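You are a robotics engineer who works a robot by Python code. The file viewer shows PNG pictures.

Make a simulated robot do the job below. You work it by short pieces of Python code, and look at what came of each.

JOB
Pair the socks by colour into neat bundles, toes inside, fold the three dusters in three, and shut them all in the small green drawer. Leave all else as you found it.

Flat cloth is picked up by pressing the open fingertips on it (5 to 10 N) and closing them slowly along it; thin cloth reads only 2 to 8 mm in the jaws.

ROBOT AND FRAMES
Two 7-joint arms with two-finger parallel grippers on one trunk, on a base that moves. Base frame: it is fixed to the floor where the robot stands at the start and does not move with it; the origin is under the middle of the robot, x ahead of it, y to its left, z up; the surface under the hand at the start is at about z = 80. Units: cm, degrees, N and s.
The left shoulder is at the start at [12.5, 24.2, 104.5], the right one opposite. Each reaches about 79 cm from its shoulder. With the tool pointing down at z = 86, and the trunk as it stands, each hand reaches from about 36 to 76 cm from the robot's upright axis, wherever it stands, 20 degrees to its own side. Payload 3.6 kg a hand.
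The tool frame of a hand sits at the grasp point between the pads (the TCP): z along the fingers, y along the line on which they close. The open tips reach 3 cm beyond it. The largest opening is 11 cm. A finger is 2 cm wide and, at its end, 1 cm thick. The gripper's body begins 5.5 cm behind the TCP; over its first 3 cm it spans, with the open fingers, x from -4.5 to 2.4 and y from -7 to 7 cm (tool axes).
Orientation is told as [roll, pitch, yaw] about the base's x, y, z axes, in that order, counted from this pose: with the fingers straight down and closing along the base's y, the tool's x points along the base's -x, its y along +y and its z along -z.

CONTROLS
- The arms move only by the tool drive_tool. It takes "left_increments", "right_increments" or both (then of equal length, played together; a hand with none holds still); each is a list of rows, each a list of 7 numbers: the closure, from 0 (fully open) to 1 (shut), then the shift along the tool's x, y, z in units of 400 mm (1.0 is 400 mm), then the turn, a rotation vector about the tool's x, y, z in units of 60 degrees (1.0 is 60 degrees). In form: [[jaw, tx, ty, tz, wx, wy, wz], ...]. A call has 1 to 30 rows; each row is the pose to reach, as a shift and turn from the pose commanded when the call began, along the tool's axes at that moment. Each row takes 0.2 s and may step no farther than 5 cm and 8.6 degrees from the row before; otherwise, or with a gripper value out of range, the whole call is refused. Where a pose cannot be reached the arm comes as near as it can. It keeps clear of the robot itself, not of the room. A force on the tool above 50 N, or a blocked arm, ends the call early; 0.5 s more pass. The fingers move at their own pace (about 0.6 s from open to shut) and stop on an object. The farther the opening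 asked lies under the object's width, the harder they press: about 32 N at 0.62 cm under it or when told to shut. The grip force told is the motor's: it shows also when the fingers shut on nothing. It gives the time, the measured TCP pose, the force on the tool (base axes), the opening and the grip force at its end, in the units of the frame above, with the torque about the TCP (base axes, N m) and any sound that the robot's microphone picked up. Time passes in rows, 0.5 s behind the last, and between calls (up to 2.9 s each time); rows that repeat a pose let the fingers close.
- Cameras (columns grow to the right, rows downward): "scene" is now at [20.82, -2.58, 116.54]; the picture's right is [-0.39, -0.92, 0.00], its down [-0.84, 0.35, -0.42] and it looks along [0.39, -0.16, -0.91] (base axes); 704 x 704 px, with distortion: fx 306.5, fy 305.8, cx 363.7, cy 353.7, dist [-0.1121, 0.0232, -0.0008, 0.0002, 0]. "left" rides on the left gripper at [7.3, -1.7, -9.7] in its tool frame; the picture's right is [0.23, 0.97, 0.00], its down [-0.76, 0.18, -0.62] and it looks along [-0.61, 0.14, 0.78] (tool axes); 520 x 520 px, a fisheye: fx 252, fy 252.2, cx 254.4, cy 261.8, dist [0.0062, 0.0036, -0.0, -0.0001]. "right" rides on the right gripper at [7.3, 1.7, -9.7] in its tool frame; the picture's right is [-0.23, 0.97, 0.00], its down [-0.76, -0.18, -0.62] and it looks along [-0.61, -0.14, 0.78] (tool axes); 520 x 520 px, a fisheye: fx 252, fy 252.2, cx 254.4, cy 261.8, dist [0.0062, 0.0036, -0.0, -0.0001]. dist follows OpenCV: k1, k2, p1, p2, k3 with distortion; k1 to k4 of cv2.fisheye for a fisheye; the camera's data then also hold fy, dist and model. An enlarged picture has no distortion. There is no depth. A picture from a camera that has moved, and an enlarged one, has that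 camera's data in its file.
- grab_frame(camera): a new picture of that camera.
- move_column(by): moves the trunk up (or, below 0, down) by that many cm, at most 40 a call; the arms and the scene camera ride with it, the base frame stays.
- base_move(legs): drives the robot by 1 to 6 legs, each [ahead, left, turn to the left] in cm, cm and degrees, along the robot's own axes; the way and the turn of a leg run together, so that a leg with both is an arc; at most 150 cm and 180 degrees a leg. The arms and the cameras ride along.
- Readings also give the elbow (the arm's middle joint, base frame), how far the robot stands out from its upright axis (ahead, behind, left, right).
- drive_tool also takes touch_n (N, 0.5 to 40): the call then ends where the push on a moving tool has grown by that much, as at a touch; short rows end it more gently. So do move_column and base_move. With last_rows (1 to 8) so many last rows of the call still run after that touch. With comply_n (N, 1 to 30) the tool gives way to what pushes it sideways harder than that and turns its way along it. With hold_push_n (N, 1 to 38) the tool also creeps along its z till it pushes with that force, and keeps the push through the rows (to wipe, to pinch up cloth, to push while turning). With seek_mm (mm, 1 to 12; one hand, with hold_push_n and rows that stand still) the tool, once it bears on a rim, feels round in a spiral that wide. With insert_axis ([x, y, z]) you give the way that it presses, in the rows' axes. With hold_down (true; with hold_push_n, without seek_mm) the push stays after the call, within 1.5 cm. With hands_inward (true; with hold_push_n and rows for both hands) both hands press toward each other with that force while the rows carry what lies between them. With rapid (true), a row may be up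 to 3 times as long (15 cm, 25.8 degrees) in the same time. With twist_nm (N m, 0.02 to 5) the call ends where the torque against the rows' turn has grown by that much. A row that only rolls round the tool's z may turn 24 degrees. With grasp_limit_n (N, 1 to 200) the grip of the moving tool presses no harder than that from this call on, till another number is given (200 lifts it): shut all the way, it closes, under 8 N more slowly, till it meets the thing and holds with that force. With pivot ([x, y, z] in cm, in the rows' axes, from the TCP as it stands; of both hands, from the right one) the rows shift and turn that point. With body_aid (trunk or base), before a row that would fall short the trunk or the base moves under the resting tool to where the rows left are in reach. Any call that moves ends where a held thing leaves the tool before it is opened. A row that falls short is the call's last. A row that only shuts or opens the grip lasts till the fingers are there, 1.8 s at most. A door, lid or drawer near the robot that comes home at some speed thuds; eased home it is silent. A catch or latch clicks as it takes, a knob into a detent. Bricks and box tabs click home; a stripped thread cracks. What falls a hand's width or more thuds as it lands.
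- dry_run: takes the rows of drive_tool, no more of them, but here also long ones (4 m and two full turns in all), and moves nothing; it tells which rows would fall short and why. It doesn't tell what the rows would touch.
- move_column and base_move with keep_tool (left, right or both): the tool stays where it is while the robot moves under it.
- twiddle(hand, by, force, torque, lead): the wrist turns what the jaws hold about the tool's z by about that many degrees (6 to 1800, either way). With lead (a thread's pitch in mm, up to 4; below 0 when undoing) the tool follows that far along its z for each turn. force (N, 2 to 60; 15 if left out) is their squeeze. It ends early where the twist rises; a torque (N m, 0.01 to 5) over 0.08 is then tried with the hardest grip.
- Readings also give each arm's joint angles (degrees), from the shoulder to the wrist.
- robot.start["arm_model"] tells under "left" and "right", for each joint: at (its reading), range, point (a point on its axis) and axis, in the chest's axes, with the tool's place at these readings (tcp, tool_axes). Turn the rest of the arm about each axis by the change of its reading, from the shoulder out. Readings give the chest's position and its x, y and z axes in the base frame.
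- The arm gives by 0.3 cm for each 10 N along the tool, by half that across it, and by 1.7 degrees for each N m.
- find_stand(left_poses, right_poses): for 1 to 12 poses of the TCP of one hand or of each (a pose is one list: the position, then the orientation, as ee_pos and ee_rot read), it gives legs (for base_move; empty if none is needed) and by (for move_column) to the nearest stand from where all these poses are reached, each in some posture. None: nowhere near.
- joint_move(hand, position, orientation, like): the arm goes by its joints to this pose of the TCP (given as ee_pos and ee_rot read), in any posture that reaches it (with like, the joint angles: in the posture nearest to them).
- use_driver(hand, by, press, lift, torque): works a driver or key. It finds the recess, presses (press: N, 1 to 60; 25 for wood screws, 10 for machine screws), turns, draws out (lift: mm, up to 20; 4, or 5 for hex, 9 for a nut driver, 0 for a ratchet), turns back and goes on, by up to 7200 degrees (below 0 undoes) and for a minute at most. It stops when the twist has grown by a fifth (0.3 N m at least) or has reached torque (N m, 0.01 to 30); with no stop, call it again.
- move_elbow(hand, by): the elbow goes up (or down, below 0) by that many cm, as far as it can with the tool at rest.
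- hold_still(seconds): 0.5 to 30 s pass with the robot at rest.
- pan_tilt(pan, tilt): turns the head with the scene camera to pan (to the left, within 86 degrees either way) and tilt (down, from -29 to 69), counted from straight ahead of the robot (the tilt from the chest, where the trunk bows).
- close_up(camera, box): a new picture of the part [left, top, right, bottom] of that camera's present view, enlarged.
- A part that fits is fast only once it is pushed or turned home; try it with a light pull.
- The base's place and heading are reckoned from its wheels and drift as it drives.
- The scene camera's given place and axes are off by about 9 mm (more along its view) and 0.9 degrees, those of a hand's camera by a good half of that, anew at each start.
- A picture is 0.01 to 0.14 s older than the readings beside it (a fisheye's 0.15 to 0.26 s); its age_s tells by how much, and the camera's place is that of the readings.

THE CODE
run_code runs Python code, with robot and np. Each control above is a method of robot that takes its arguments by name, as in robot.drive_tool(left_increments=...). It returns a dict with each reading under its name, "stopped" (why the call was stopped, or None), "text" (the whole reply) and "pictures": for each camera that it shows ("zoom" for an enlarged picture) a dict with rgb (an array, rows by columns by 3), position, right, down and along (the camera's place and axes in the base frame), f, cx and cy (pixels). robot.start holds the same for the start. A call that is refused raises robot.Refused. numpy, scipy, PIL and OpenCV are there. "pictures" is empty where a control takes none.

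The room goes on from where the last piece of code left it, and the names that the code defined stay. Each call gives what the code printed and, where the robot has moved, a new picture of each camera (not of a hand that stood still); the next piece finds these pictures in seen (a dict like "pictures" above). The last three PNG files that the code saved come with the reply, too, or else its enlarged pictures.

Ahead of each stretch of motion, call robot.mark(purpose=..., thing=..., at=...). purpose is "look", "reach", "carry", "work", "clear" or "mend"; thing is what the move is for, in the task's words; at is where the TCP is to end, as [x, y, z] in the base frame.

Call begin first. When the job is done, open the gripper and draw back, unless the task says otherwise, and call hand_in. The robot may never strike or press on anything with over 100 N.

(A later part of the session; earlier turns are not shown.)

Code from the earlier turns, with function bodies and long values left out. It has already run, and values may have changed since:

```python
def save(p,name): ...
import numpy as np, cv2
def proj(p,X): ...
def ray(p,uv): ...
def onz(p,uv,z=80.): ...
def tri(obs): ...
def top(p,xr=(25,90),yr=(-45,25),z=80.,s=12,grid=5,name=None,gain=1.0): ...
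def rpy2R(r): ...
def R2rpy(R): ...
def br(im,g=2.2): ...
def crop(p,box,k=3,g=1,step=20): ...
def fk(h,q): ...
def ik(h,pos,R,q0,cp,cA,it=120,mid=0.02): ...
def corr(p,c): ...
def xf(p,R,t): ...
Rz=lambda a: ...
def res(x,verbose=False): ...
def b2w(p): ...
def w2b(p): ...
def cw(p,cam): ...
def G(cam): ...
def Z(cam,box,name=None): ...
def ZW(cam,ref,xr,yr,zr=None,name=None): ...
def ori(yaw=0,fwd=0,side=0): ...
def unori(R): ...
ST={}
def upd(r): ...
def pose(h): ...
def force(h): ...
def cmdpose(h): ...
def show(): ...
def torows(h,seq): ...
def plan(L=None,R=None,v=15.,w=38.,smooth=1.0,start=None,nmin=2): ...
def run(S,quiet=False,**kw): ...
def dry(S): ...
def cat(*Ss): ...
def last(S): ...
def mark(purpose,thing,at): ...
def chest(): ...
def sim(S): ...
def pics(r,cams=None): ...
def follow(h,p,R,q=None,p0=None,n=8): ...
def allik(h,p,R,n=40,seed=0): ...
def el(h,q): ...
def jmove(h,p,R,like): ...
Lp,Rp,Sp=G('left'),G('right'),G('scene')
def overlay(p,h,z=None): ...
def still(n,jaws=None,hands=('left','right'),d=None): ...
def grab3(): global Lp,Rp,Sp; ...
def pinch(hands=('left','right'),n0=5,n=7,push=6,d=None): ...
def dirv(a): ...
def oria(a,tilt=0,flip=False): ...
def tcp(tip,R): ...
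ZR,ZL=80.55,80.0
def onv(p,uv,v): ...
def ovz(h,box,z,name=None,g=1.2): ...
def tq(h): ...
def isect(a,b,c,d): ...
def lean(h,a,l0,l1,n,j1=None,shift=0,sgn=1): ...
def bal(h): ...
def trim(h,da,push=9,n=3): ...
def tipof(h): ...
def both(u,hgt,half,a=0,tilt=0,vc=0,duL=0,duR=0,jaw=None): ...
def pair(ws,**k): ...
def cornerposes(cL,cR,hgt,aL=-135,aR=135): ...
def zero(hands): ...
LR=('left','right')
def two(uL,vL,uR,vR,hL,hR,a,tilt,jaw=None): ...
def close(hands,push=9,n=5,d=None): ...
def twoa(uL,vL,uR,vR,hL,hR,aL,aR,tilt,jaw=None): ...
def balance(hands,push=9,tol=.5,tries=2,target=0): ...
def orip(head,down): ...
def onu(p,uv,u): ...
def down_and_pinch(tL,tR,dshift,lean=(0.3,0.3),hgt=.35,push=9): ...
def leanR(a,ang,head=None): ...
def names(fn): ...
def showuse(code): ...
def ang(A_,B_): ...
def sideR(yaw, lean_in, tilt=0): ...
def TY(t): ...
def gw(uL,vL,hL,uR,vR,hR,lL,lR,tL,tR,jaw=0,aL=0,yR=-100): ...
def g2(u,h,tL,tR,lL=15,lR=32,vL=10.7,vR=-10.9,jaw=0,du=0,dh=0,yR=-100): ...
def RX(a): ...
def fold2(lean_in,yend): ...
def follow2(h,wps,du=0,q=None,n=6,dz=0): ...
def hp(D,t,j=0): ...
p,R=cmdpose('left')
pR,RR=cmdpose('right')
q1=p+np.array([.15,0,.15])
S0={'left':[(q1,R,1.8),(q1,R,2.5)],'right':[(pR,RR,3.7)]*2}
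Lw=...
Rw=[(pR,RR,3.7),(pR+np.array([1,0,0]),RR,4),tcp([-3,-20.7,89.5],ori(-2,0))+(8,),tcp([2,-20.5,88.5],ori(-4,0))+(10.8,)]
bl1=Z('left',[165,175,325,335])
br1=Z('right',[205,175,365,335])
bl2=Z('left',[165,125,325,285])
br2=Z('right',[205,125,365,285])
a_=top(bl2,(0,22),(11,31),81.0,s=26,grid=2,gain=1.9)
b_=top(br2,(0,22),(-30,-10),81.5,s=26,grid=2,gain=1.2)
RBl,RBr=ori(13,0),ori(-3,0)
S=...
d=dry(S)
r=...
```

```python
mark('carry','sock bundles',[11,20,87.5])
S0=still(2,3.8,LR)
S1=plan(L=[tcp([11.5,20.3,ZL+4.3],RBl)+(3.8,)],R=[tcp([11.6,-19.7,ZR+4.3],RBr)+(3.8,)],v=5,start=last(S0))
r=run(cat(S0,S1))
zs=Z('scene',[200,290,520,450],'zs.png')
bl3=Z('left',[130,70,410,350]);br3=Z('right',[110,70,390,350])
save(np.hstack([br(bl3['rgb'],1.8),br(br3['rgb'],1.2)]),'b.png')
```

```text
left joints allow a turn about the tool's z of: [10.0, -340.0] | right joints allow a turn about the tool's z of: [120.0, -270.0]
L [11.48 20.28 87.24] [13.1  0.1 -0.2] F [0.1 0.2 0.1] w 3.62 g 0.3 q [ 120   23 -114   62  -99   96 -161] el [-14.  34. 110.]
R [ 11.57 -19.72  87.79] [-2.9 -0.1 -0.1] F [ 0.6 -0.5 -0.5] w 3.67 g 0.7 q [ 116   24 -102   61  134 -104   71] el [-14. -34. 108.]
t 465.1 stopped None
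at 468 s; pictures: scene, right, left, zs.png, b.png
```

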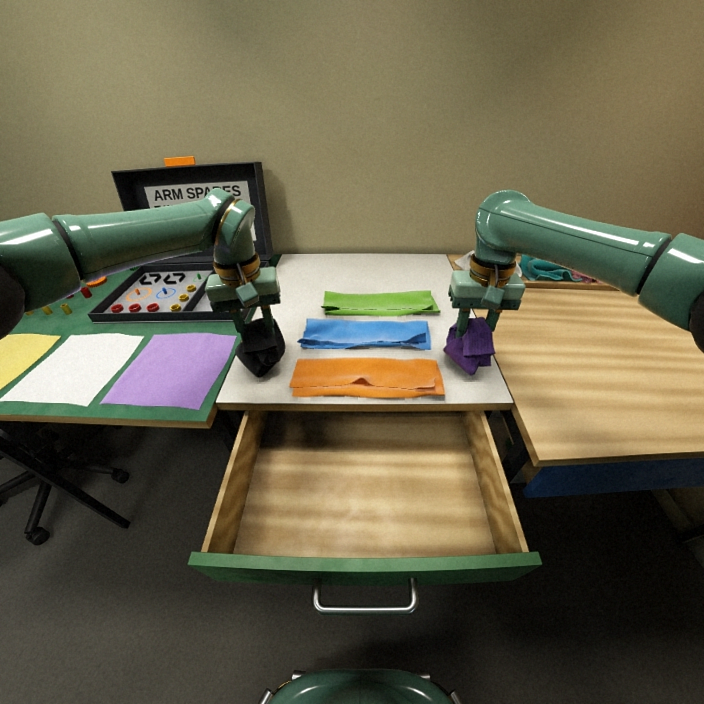

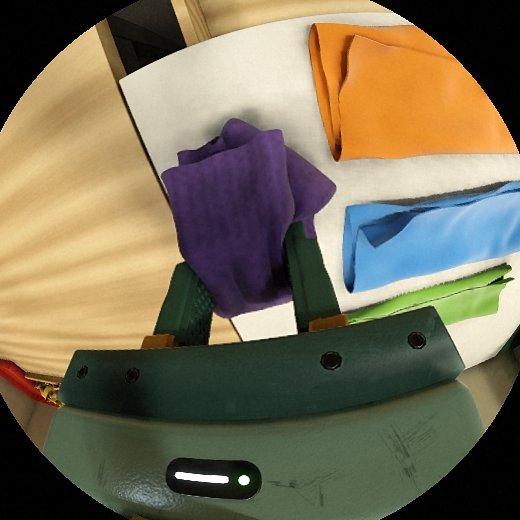

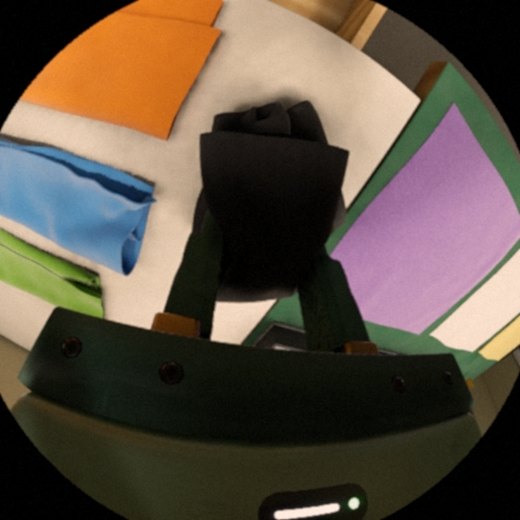

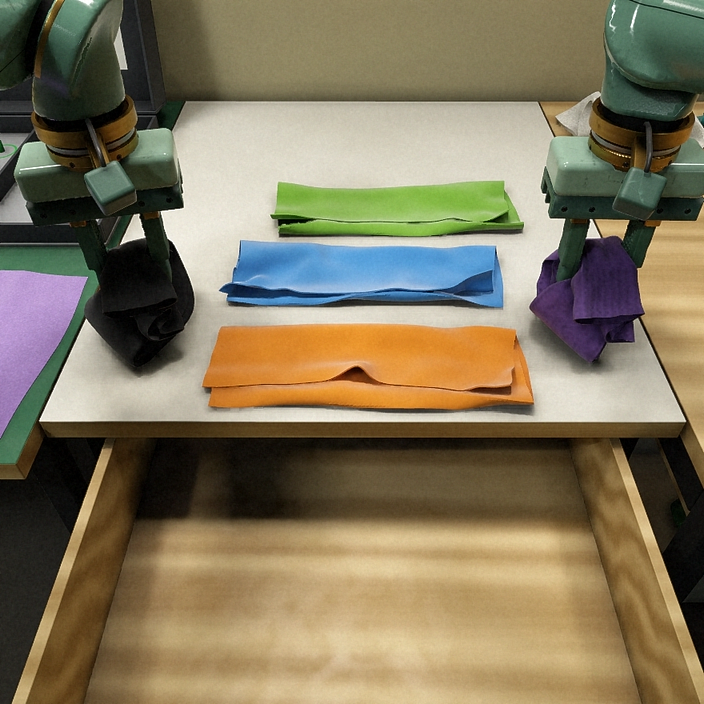

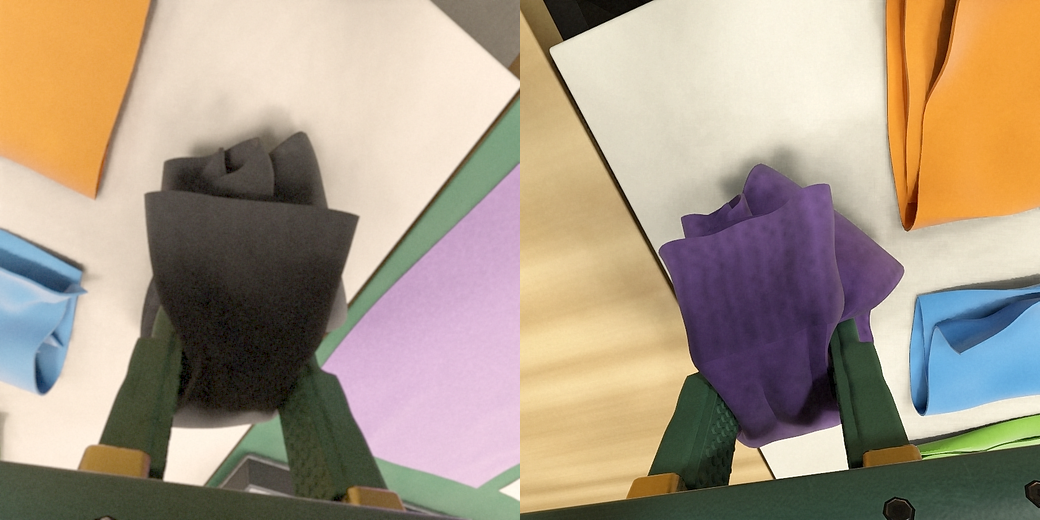

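```python
z1=Z('scene',[222,305,302,385]);z2=Z('scene',[430,300,510,380])
save(br(z1['rgb'],2.6),'z1.png');save(br(z2['rgb'],1.6),'z2.png')
z3=Z('right',[250,130,370,270]);save(br(z3['rgb'],1.5),'z3.png')
```

```text
at 473 s; pictures: z1.png, z2.png, z3.png
```

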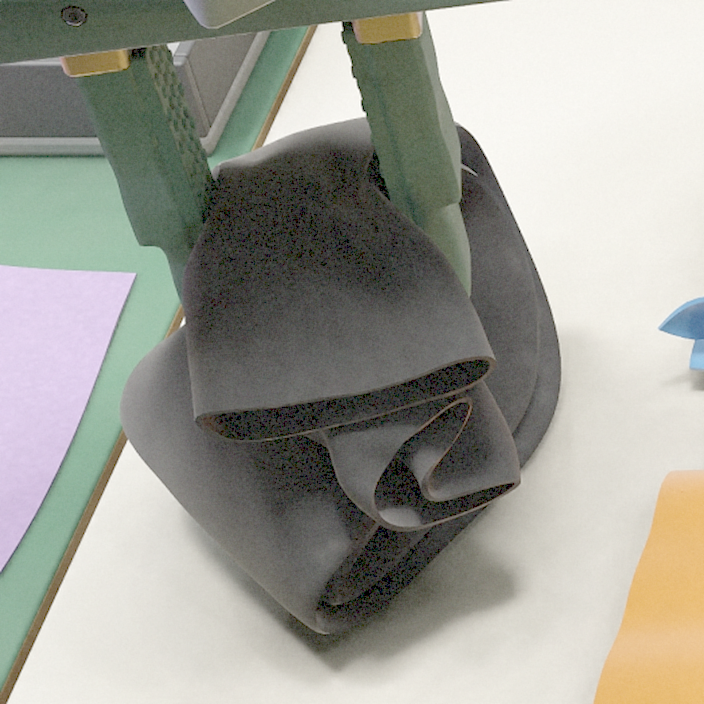

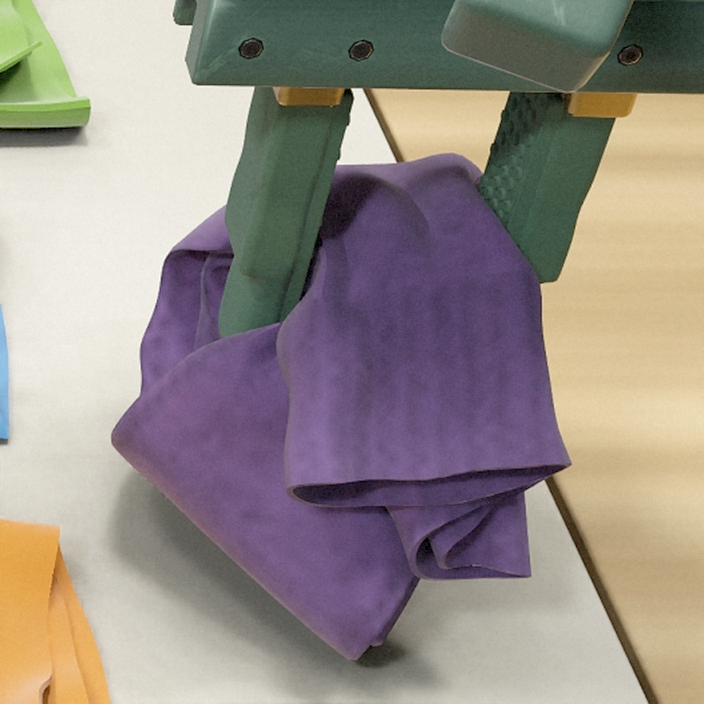

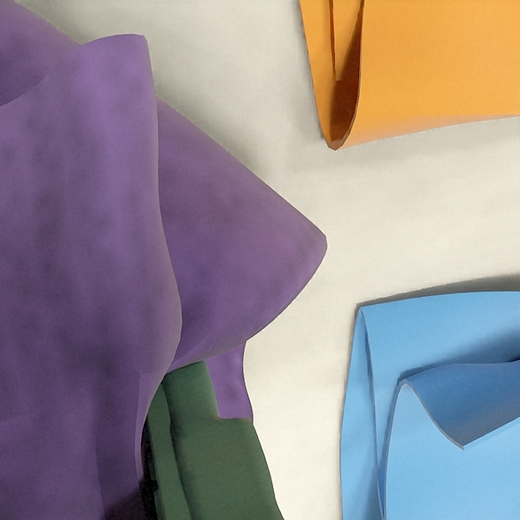

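```python
r=run(still(3,2.3,LR))
z1=Z('scene',[222,305,302,385]);z2=Z('scene',[430,300,510,380])
save(np.hstack([br(z1['rgb'],2.6),br(z2['rgb'],1.6)]),'z1.png')
```

```text
left joints allow a turn about the tool's z of: [10.0, -340.0] | right joints allow a turn about the tool's z of: [120.0, -270.0]
L [11.51 20.29 87.25] [13.2 -0.1 -0.1] F [0.2 0.2 0.4] w 2.2 g 1.3 q [ 120   22 -114   61  -99   96 -162] el [-14.  34. 110.]
R [ 11.55 -19.72  87.8 ] [-3.   0.2 -0.1] F [ 0.7 -0.5 -0.4] w 2.15 g 1.2 q [ 116   25 -102   61  133 -104   71] el [-14. -34. 108.]
t 478.0 stopped None
at 478 s; pictures: scene, right, left, z1.png
```

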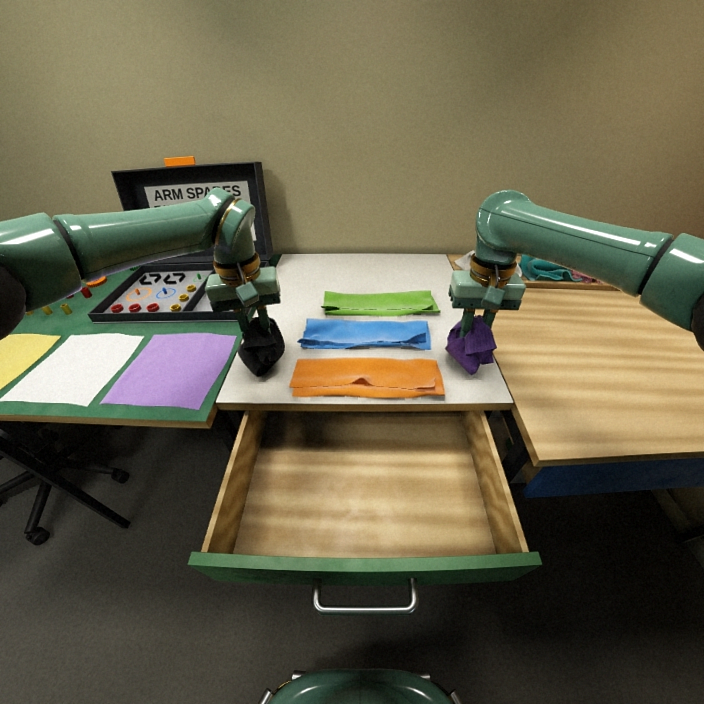

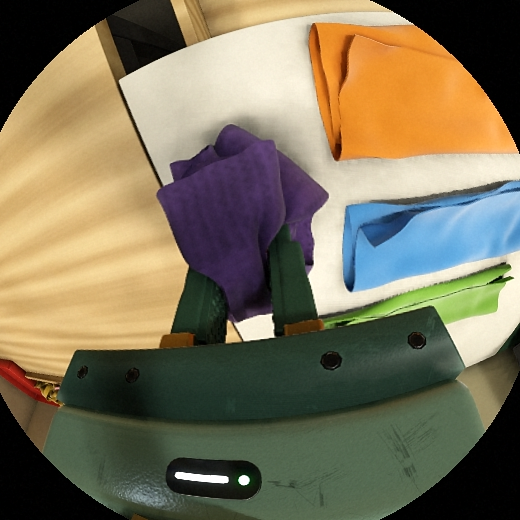

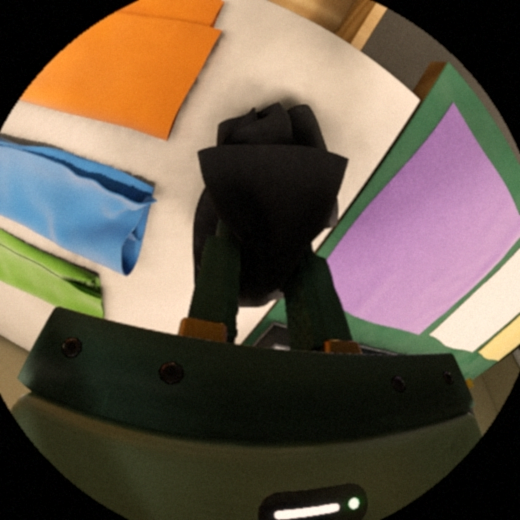

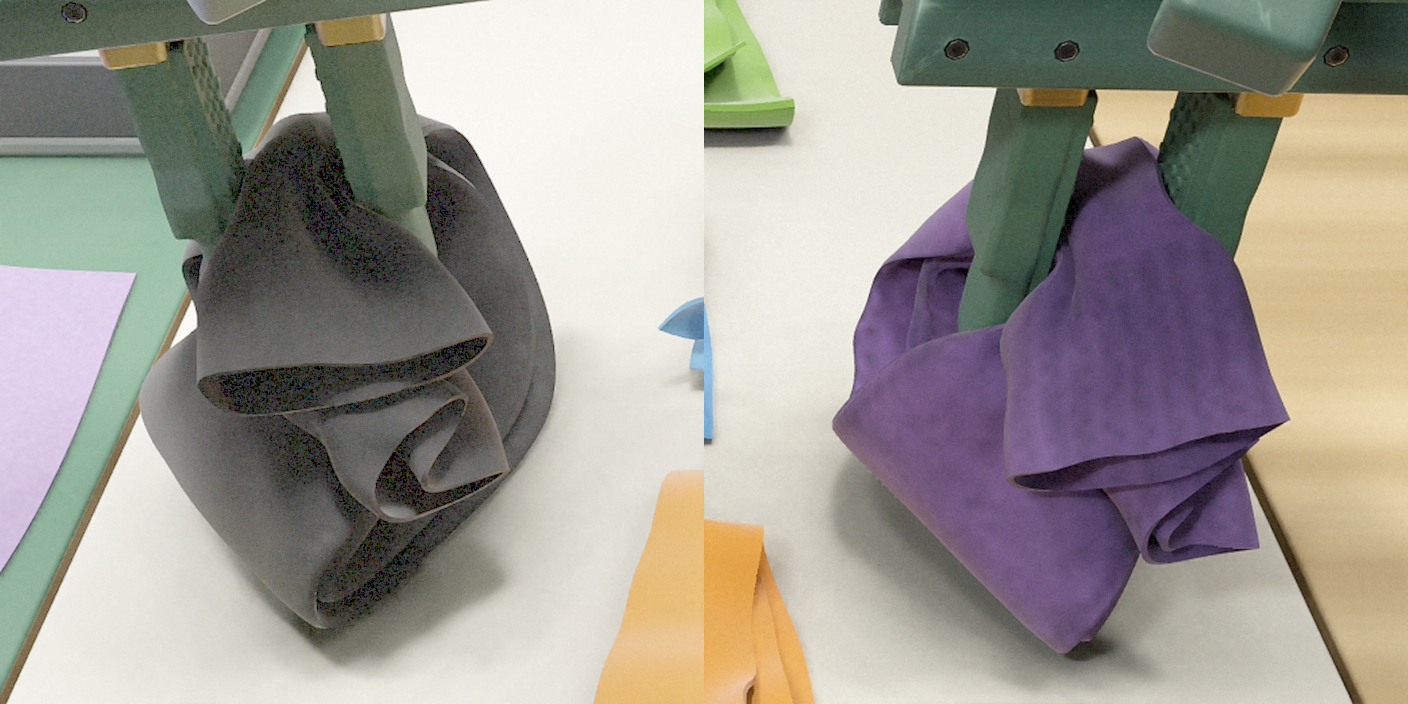

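```python
S0=still(1,1.4,LR)
S1=plan(L=[tcp([10.5,20.0,ZL+7.3],RBl)+(1.4,)],R=[tcp([10.6,-19.5,ZR+7.3],RBr)+(1.4,)],v=4,start=last(S0))
r=run(cat(S0,S1))
z1=Z('scene',[222,300,302,380]);z2=Z('scene',[430,295,510,375])
save(np.hstack([br(z1['rgb'],2.6),br(z2['rgb'],1.6)]),'z1.png')
```

```text
left joints allow a turn about the tool's z of: [10.0, -340.0] | right joints allow a turn about the tool's z of: [120.0, -280.0]
L [10.44 20.08 90.28] [13.2 -0.1 -0.2] F [0.  0.  0.3] w 1.32 g 4.5 q [ 124   24 -113   65  -99   99 -161] el [-14.  35. 112.]
R [ 10.63 -19.5   90.92] [-3.   0.1 -0.1] F [ 0.5 -0.1 -0.5] w 1.45 g 3.5 q [ 119   26 -102   64  137 -107   74] el [-14. -34. 110.]
t 480.3 stopped None
at 481 s; pictures: scene, right, left, z1.png
```

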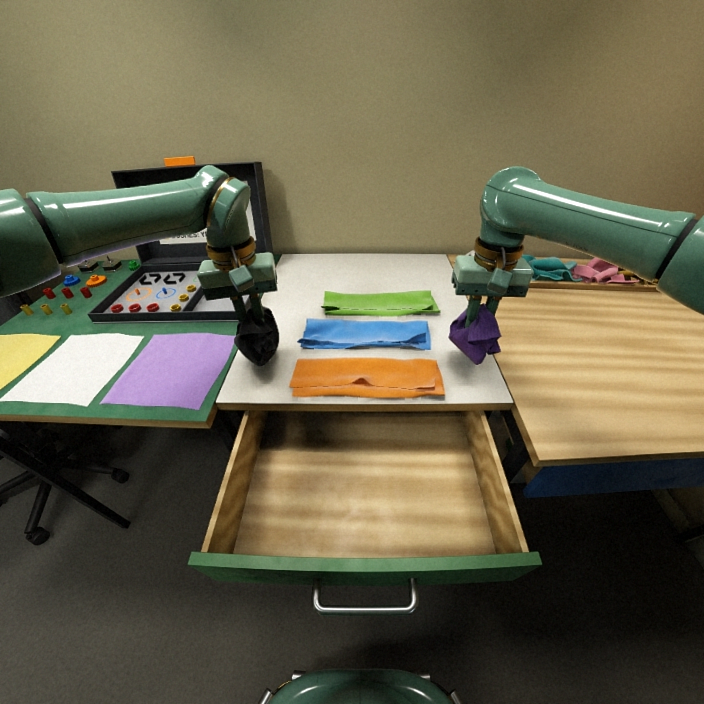

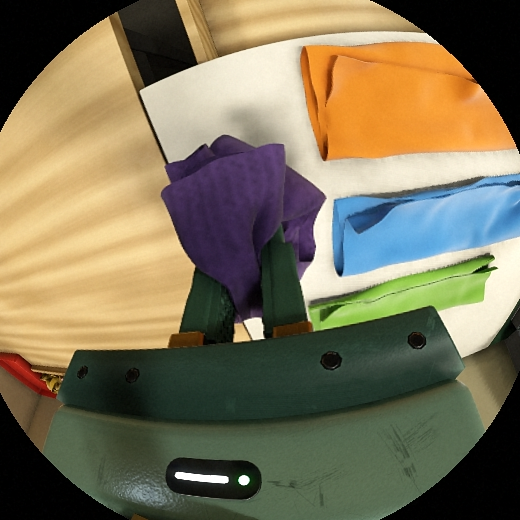

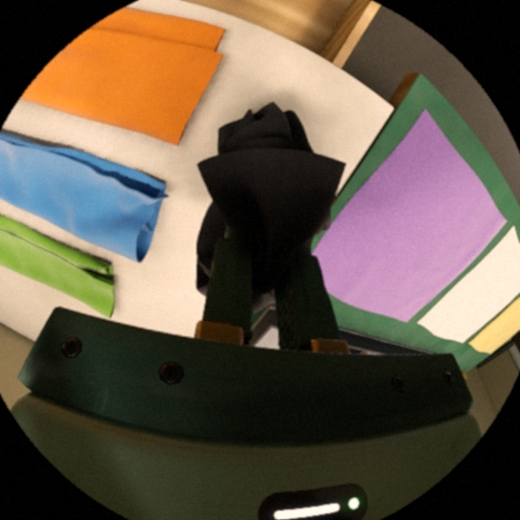

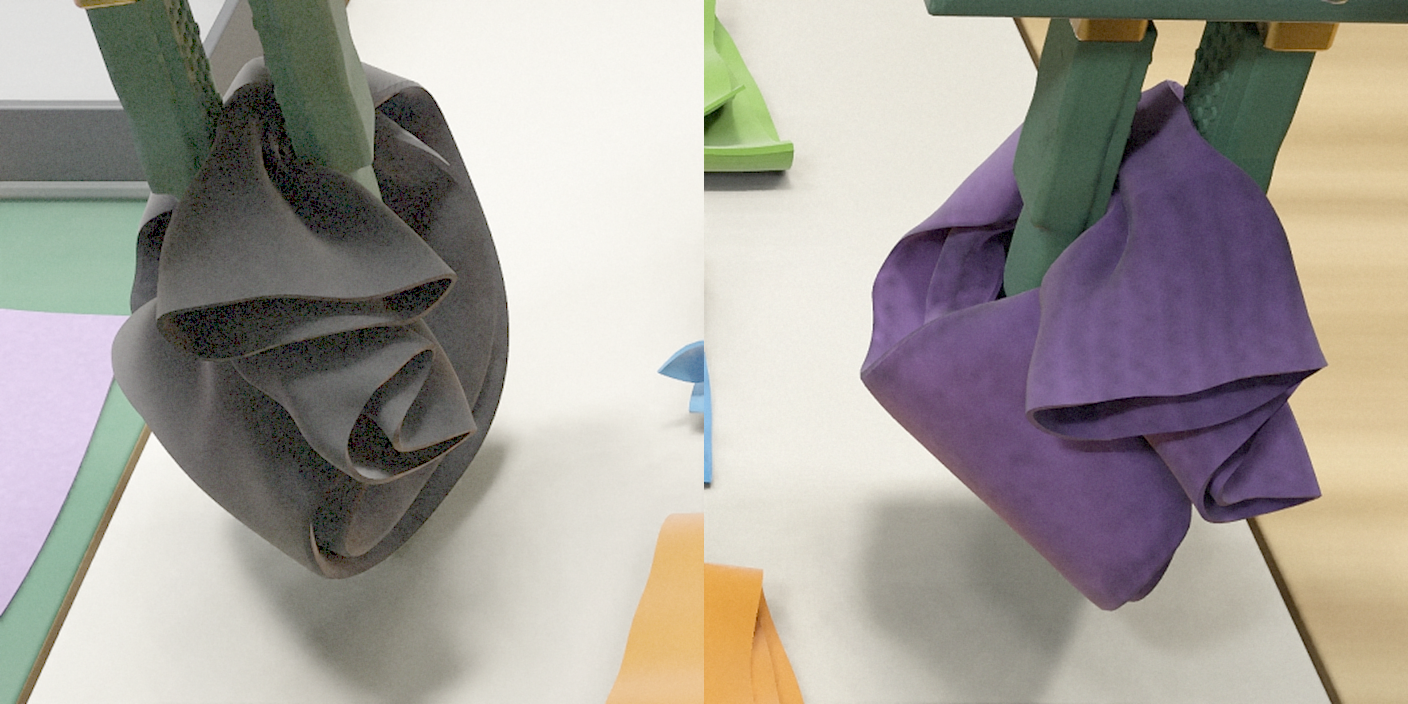

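```python
FL,FR=68.7,69.25
def bw(u,v,zl,zr,yl,yr,t,j): return (tcp([u,v,zl],ori(yl,t))+(j,),tcp([u,-v,zr],ori(yr,t))+(j,))
ws=[bw(1,19,87.8,88.3,9,-2,0,1.4),bw(-8,13,86.5,87,3,0,0,1.4),bw(-9,10.3,80,80.5,0,2,0,1.4),bw(-8.2,10,FL+5.5,FR+5.5,-2,2,2,1.4),bw(-6.2,10,FL+3,FR+3,-2,2,7,1.4),bw(-4.7,10,FL+1.5,FR+1.5,-2,2,10,1.4)]
S=pair(ws,v=10);d=dry(S);sim(S);print(len(S['left']))
if 'every row' in d['text']:
    mark('carry','sock bundles into the drawer',[-5.2,10,73.2])
    r=run(S)
    zs=Z('scene',[230,370,500,640],'zs.png')
```

```text
dry 22 rows: every row is in reach
left max err 0.02 q [ 110.   24. -118.  109. -128.   75. -113.] elbow [-13.  35. 105.]
right max err 0.01 q [ 105.   29. -111.  111.   93.  -82.  108.] elbow [-15. -36. 103.]
22
left joints allow a turn about the tool's z of: [70.0, -310.0] | right joints allow a turn about the tool's z of: [60.0, -280.0]
L [-5.18 10.07 73.08] [-2.1 10.2  0.4] F [-0.1  0.4  0.7] w 1.3 g 4.2 q [ 110   24 -118  109 -129   75 -113] el [-13.  35. 105.]
R [-5.26 -9.91 73.77] [2.  9.9 0.4] F [ 0.6 -0.3 -0.2] w 1.45 g 3.5 q [ 107   29 -113  111   94  -80  108] el [-14. -36. 103.]
t 486.1 stopped None
at 487 s; pictures: scene, right, left, zs.png
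```

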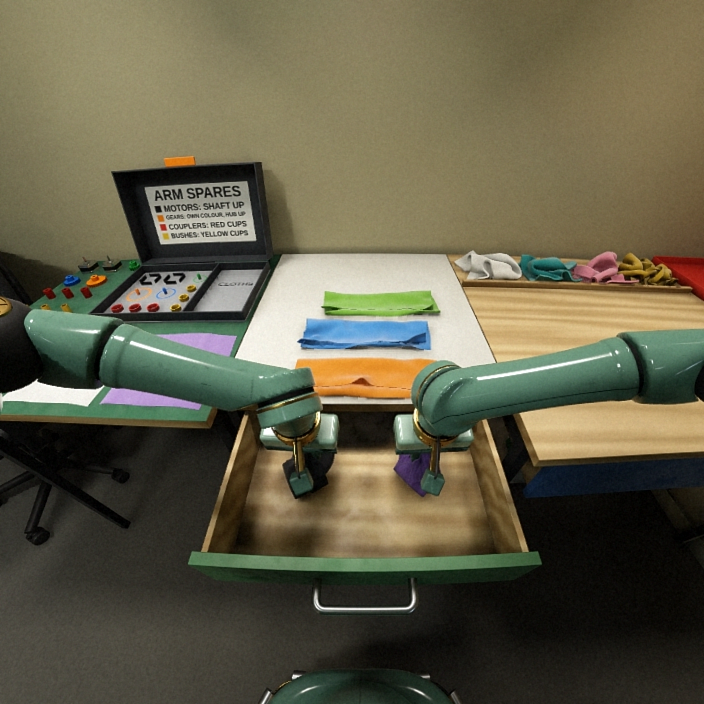

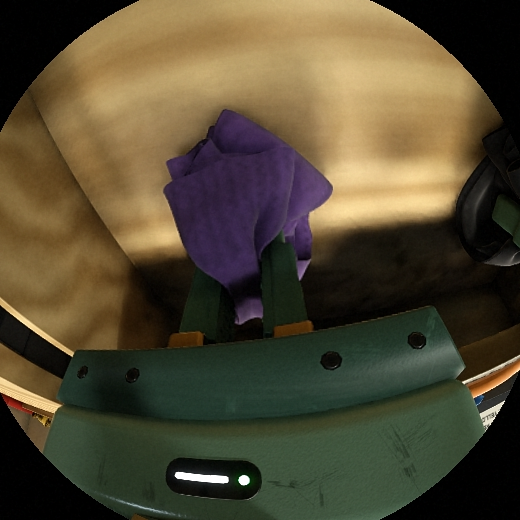

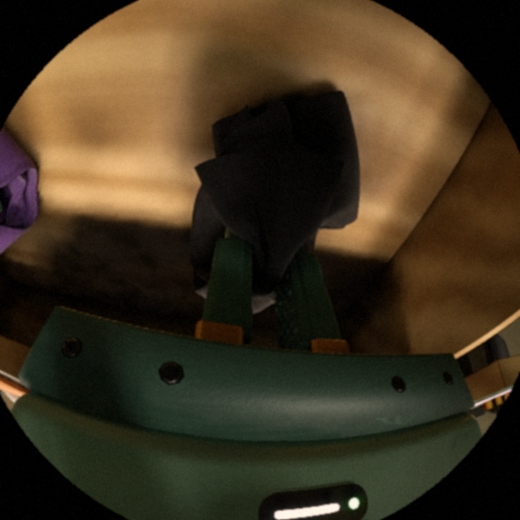

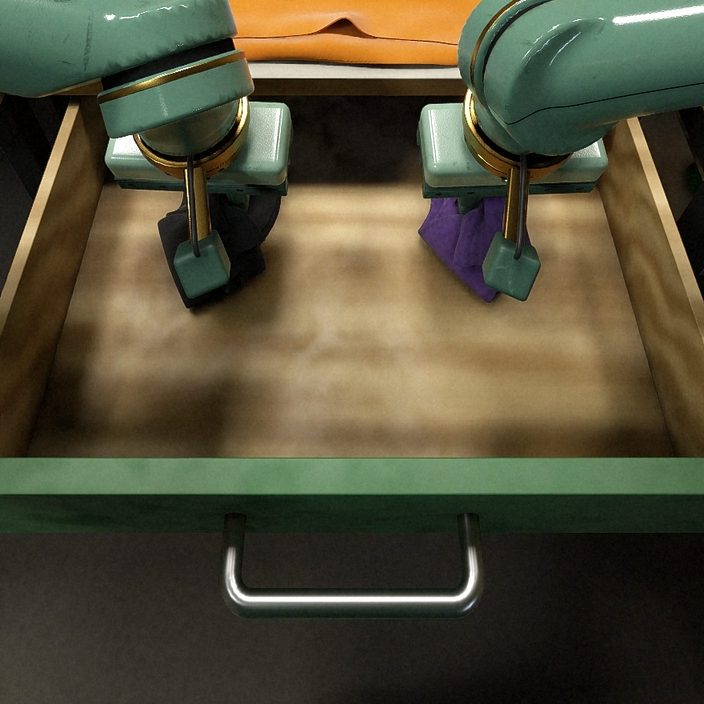

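```python
mark('clear','sock bundles: let go',[-8,11,87])
S0=pair([bw(-4.7,10,FL+1.35,FR+1.35,-2,2,10,8.0)],v=1,nmin=5)
S1=pair([bw(-5.6,10,FL+6,FR+6,-2,2,8,8.5),bw(-7,10.5,80,80.5,0,0,3,7),bw(-6,11.5,85,85.5,2,0,0,4.5)],v=10,start=last(S0))
S=cat(S0,S1);d=dry(S)
if 'every row' in d['text']:
    r=run(S)
    zs=Z('scene',[260,380,470,590]);save(br(zs['rgb'],1.6),'zs.png')
    bl3=Z('left',[150,90,370,310]);br3=Z('right',[130,90,350,310])
    save(np.hstack([br(bl3['rgb'],2.2),br(br3['rgb'],1.4)]),'b.png')
```

```text
dry 15 rows: every row is in reach
left joints allow a turn about the tool's z of: [40.0, -330.0] | right joints allow a turn about the tool's z of: [100.0, -320.0]
L [-6.04 11.55 88.05] [ 1.9  0.1 -0.2] F [0.1 0.1 0.5] w 4.47 g 0.1 q [ 126   30 -108  110 -104   91 -130] el [-16.  38. 113.]
R [ -5.93 -11.44  88.48] [-0.3  0.1 -0.3] F [ 0.5 -0.7 -0.3] w 4.5 g 0.0 q [ 126   32 -107  110  131  -94  103] el [-16. -38. 113.]
t 496.5 stopped None
at 496 s; pictures: scene, right, left, zs.png, b.png
```

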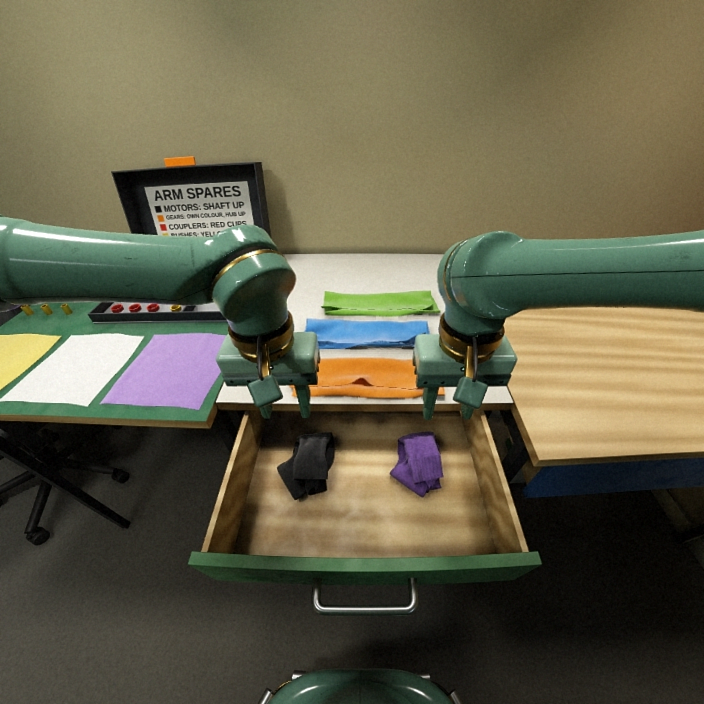

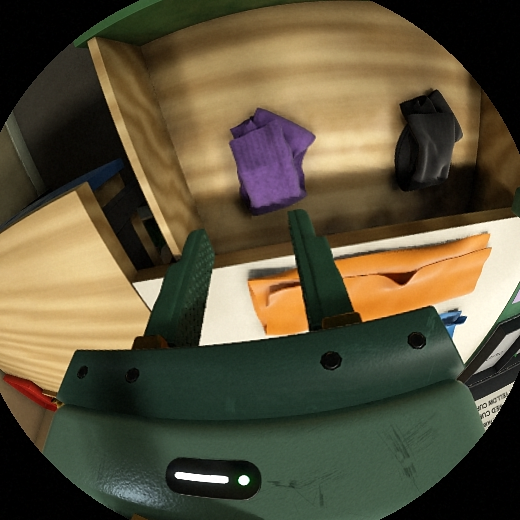

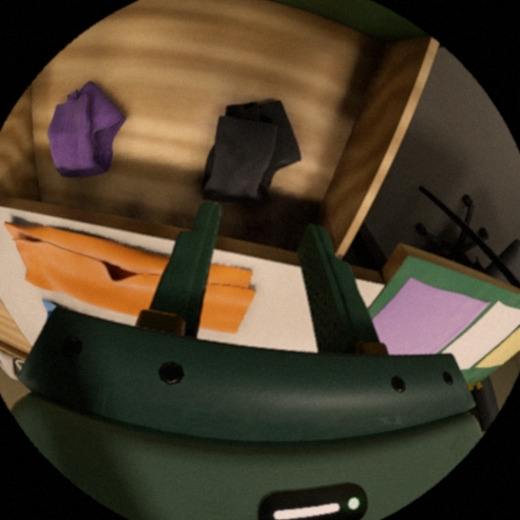

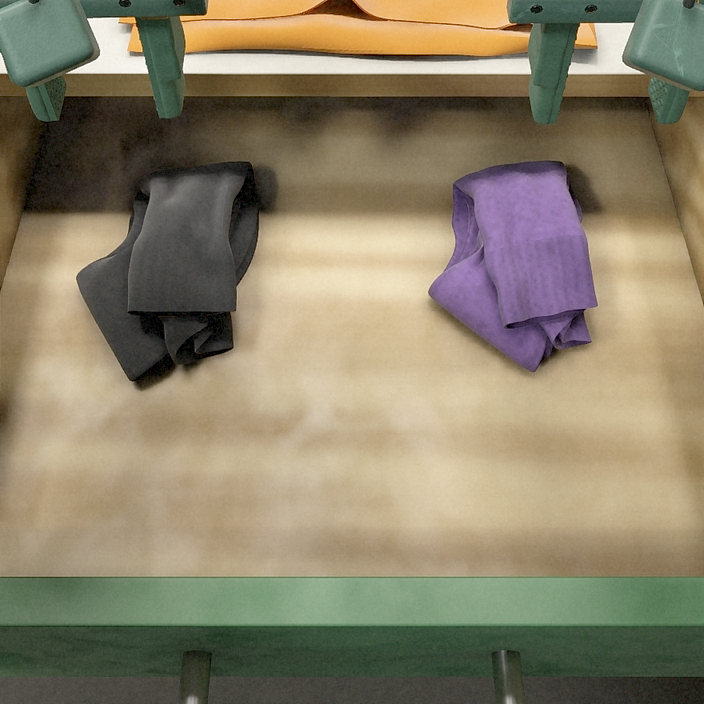

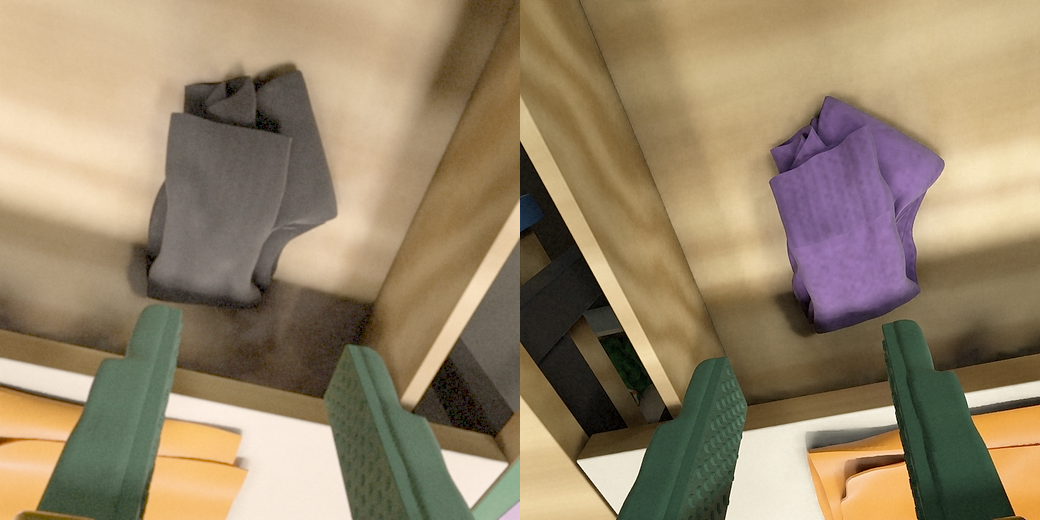

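```python
zs=Z('scene',[200,370,530,700])
top(zs,(-28,8),(-24,24),69.3,s=18,grid=2,name='top.png',gain=1.5)
print('black top',tri([(Z('scene',[260,380,470,590]),(128,311)),(bl3,(291,137))]),tri([(Z('scene',[260,380,470,590]),(250,163)),(bl3,(150,275))]))
ol=Z('left',[190,240,300,350]);orr=Z('right',[220,240,330,350])
a_=top(ol,(-1,13),(5,17),80.5,s=40,grid=1,gain=1.3);b_=top(orr,(-1,13),(-17,-5),81.0,s=40,grid=1,gain=1.1)
save(np.hstack([a_,b_]),'o.png')
```

```text
black top (array([-10.29,  11.8 ,  72.86]), [0.23, 0.23]) (array([-1.63,  6.22, 72.67]), [0.54, 0.54])
at 496 s; pictures: top.png, o.png
```

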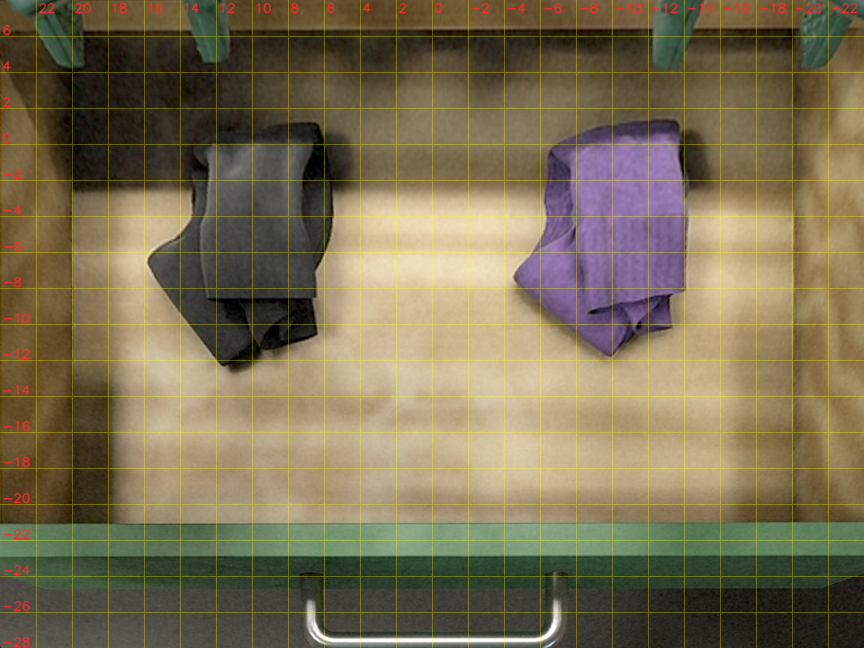

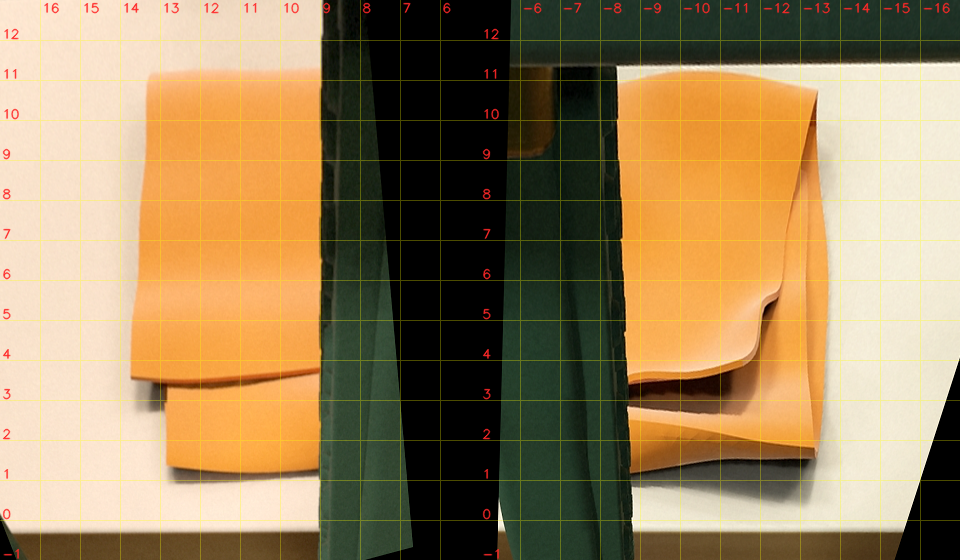

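```python
mark('reach','orange duster: both ends',[6,11.1,86.5])
S=pair([(tcp([6,11.1,ZL+3.8],ori(0))+(3.8,),tcp([6,-10.8,ZR+3.8],ori(0))+(3.8,))],v=12);d=dry(S);sim(S)
def endviews(u0,vL,vR,zl_=80.5,zr_=81.0):
    global ol,orr
    ol,il=ovz('left',[150,100,390,340],zl_);orr,ir=ovz('right',[130,100,370,340],zr_)
    a_=top(ol,(u0-7,u0+7),(vL-8,vL+4),zl_,s=40,grid=1,gain=1.3);b_=top(orr,(u0-7,u0+7),(vR-4,vR+8),zr_,s=40,grid=1,gain=1.1)
    save(np.hstack([il,ir]),'e.png');save(np.hstack([a_,b_]),'o.png')
if 'every row' in d['text']:
    r=run(S);endviews(6,13,-13)
```

```text
dry 8 rows: every row is in reach
left max err 0.02 q [ 121.   18. -111.   76. -100.   93. -155.] elbow [-13.  32. 111.]
right max err 0.02 q [ 118.   21. -105.   77.  133.  -99.   84.] elbow [-13. -32. 110.]
left joints allow a turn about the tool's z of: [10.0, -350.0] | right joints allow a turn about the tool's z of: [110.0, -290.0]
L [ 6.02 11.15 86.71] [ 0.1 -0.1 -0. ] F [0.5 0.3 0.5] w 3.88 g 0.0 q [ 121   18 -111   76 -100   93 -154] el [-13.  32. 111.]
R [  6.   -10.77  87.32] [ 0.2 -0.2  0.2] F [ 0.3 -0.4 -0.1] w 3.9 g 0.1 q [ 118   21 -104   77  133  -99   83] el [-13. -32. 110.]
t 498.6 stopped None
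at 499 s; pictures: scene, right, left, e.png, o.png
```

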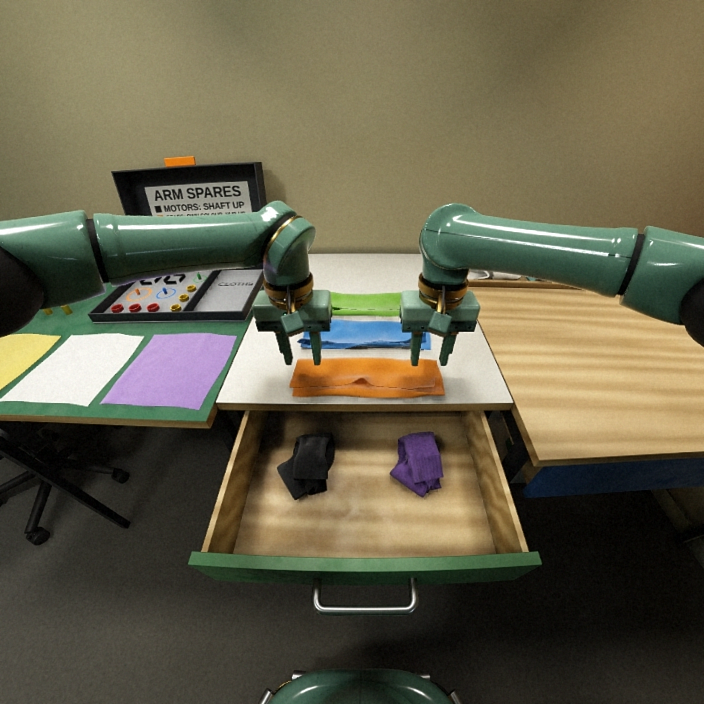

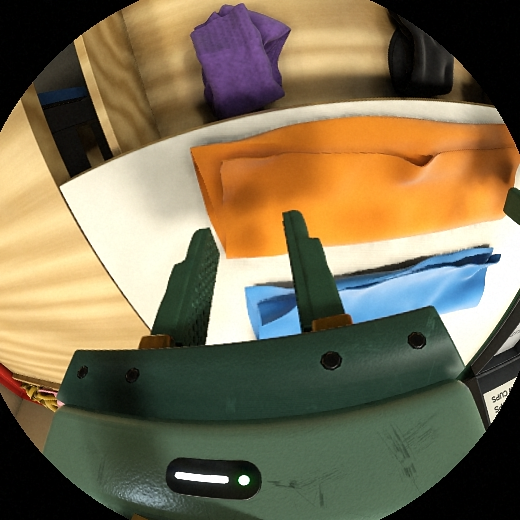

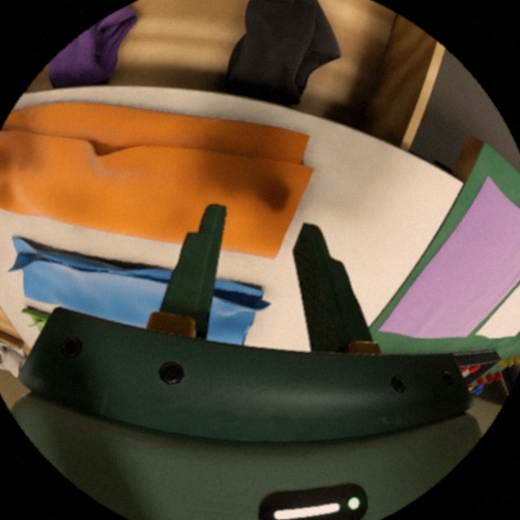

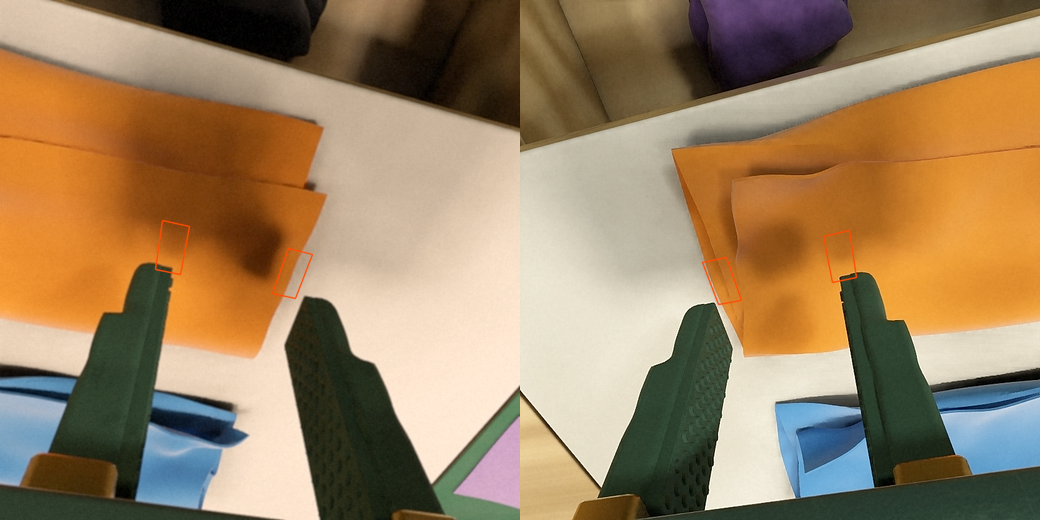

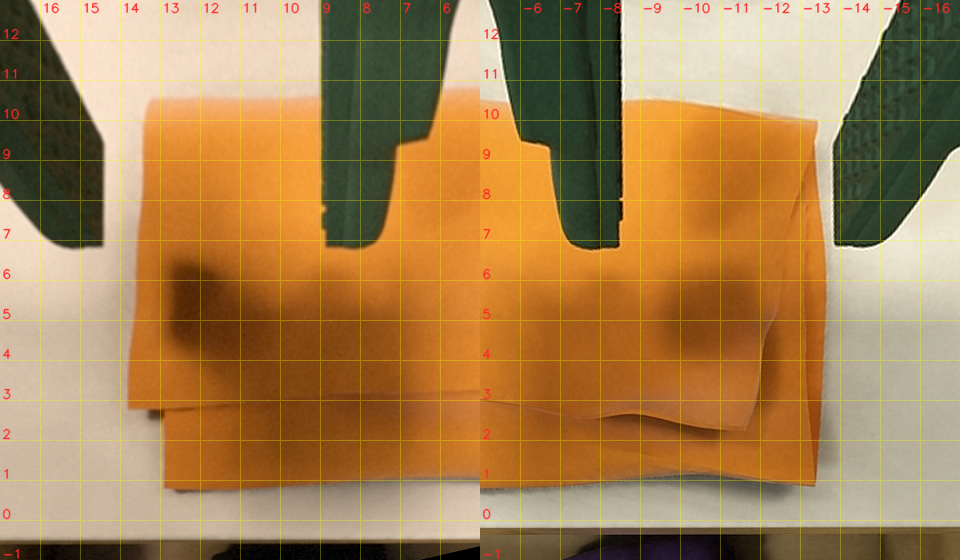

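```python
def close2(hands,push=9,n=5,d=None,wl=1.5):
    S=still(n,wl,hands,{h:np.array(d[h])*.65 for h in hands})
    for h in S:
        p,R,j=S[h][-1];S[h]+=[(p+np.array(d[h])*.35,R,0)]*2
    return run(S,hold_push_n=push)
def strip_pinch(uL,vL,uR,vR,aL=0,aR=0,h0=.8,dv=1.5,tries=2):
    S=pair([(tcp([uL,vL,ZL+2],ori(aL))+(None,),tcp([uR,vR,ZR+2],ori(aR))+(None,)),(tcp([uL,vL,ZL+h0],ori(aL))+(None,),tcp([uR,vR,ZR+h0],ori(aR))+(None,))],v=5)
    run(S,quiet=True);zero(LR)
    run(still(3,None,LR),hold_push_n=9,quiet=True);show()
    ok=balance(LR,9,tries=tries)
    if ok: return close2(LR,9,d={'left':-dv*dirv(90+aL),'right':dv*dirv(90+aR)})
    print('not balanced')
def endzoom():
    l_=Z('left',[150,110,390,350]);r_=Z('right',[130,110,370,350]);save(np.hstack([br(l_['rgb'],1.3),br(r_['rgb'],1.1)]),'e.png')
mark('reach','orange duster: pinch both ends',[6,10.65,83.3])
r=strip_pinch(5.9,10.65,6.1,-10.4)
endzoom();zs=Z('scene',[270,290,470,490],'zs.png')
```

```text
left joints allow a turn about the tool's z of: [20.0, -350.0] | right joints allow a turn about the tool's z of: [110.0, -290.0]
left joints allow a turn about the tool's z of: [20.0, -350.0] | right joints allow a turn about the tool's z of: [110.0, -280.0]
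L [ 5.92 10.57 83.1 ] [0.2 0.1 0.1] F [-0.2  0.2  7.1] w 3.88 g 0.0 q [ 117   17 -112   75 -102   89 -152] el [-13.  32. 109.]
R [  6.12 -10.38  83.66] [-0.1  0.3  0.1] F [ 1.9 -0.8  7.6] w 3.8 g 0.0 q [ 114   20 -105   76  128  -95   83] el [-13. -32. 107.]
t 501.4 stopped None
bal {'left': (0.62, 7.1), 'right': (-0.09, 7.6)}
bal {'left': (0.69, 8.2), 'right': (-0.25, 8.5)}
bal {'left': (0.31, 9.3), 'right': (-0.26, 8.9)}
left joints allow a turn about the tool's z of: [20.0, -340.0] | right joints allow a turn about the tool's z of: [110.0, -280.0]
L [ 5.87  9.17 83.09] [-0.1  0.2  0.8] F [0.4 3.  9.4] w 0.42 g 3.8 q [ 117   15 -112   74 -102   90 -151] el [-13.  30. 109.]
R [ 6.08 -8.94 83.63] [-0.1  0.3 -0.1] F [ 0.7 -3.2  8.6] w 0.7 g 4.5 q [ 114   18 -105   75  128  -95   84] el [-13. -31. 107.]
t 504.2 stopped None
at 505 s; pictures: scene, right, left, e.png, zs.png
```

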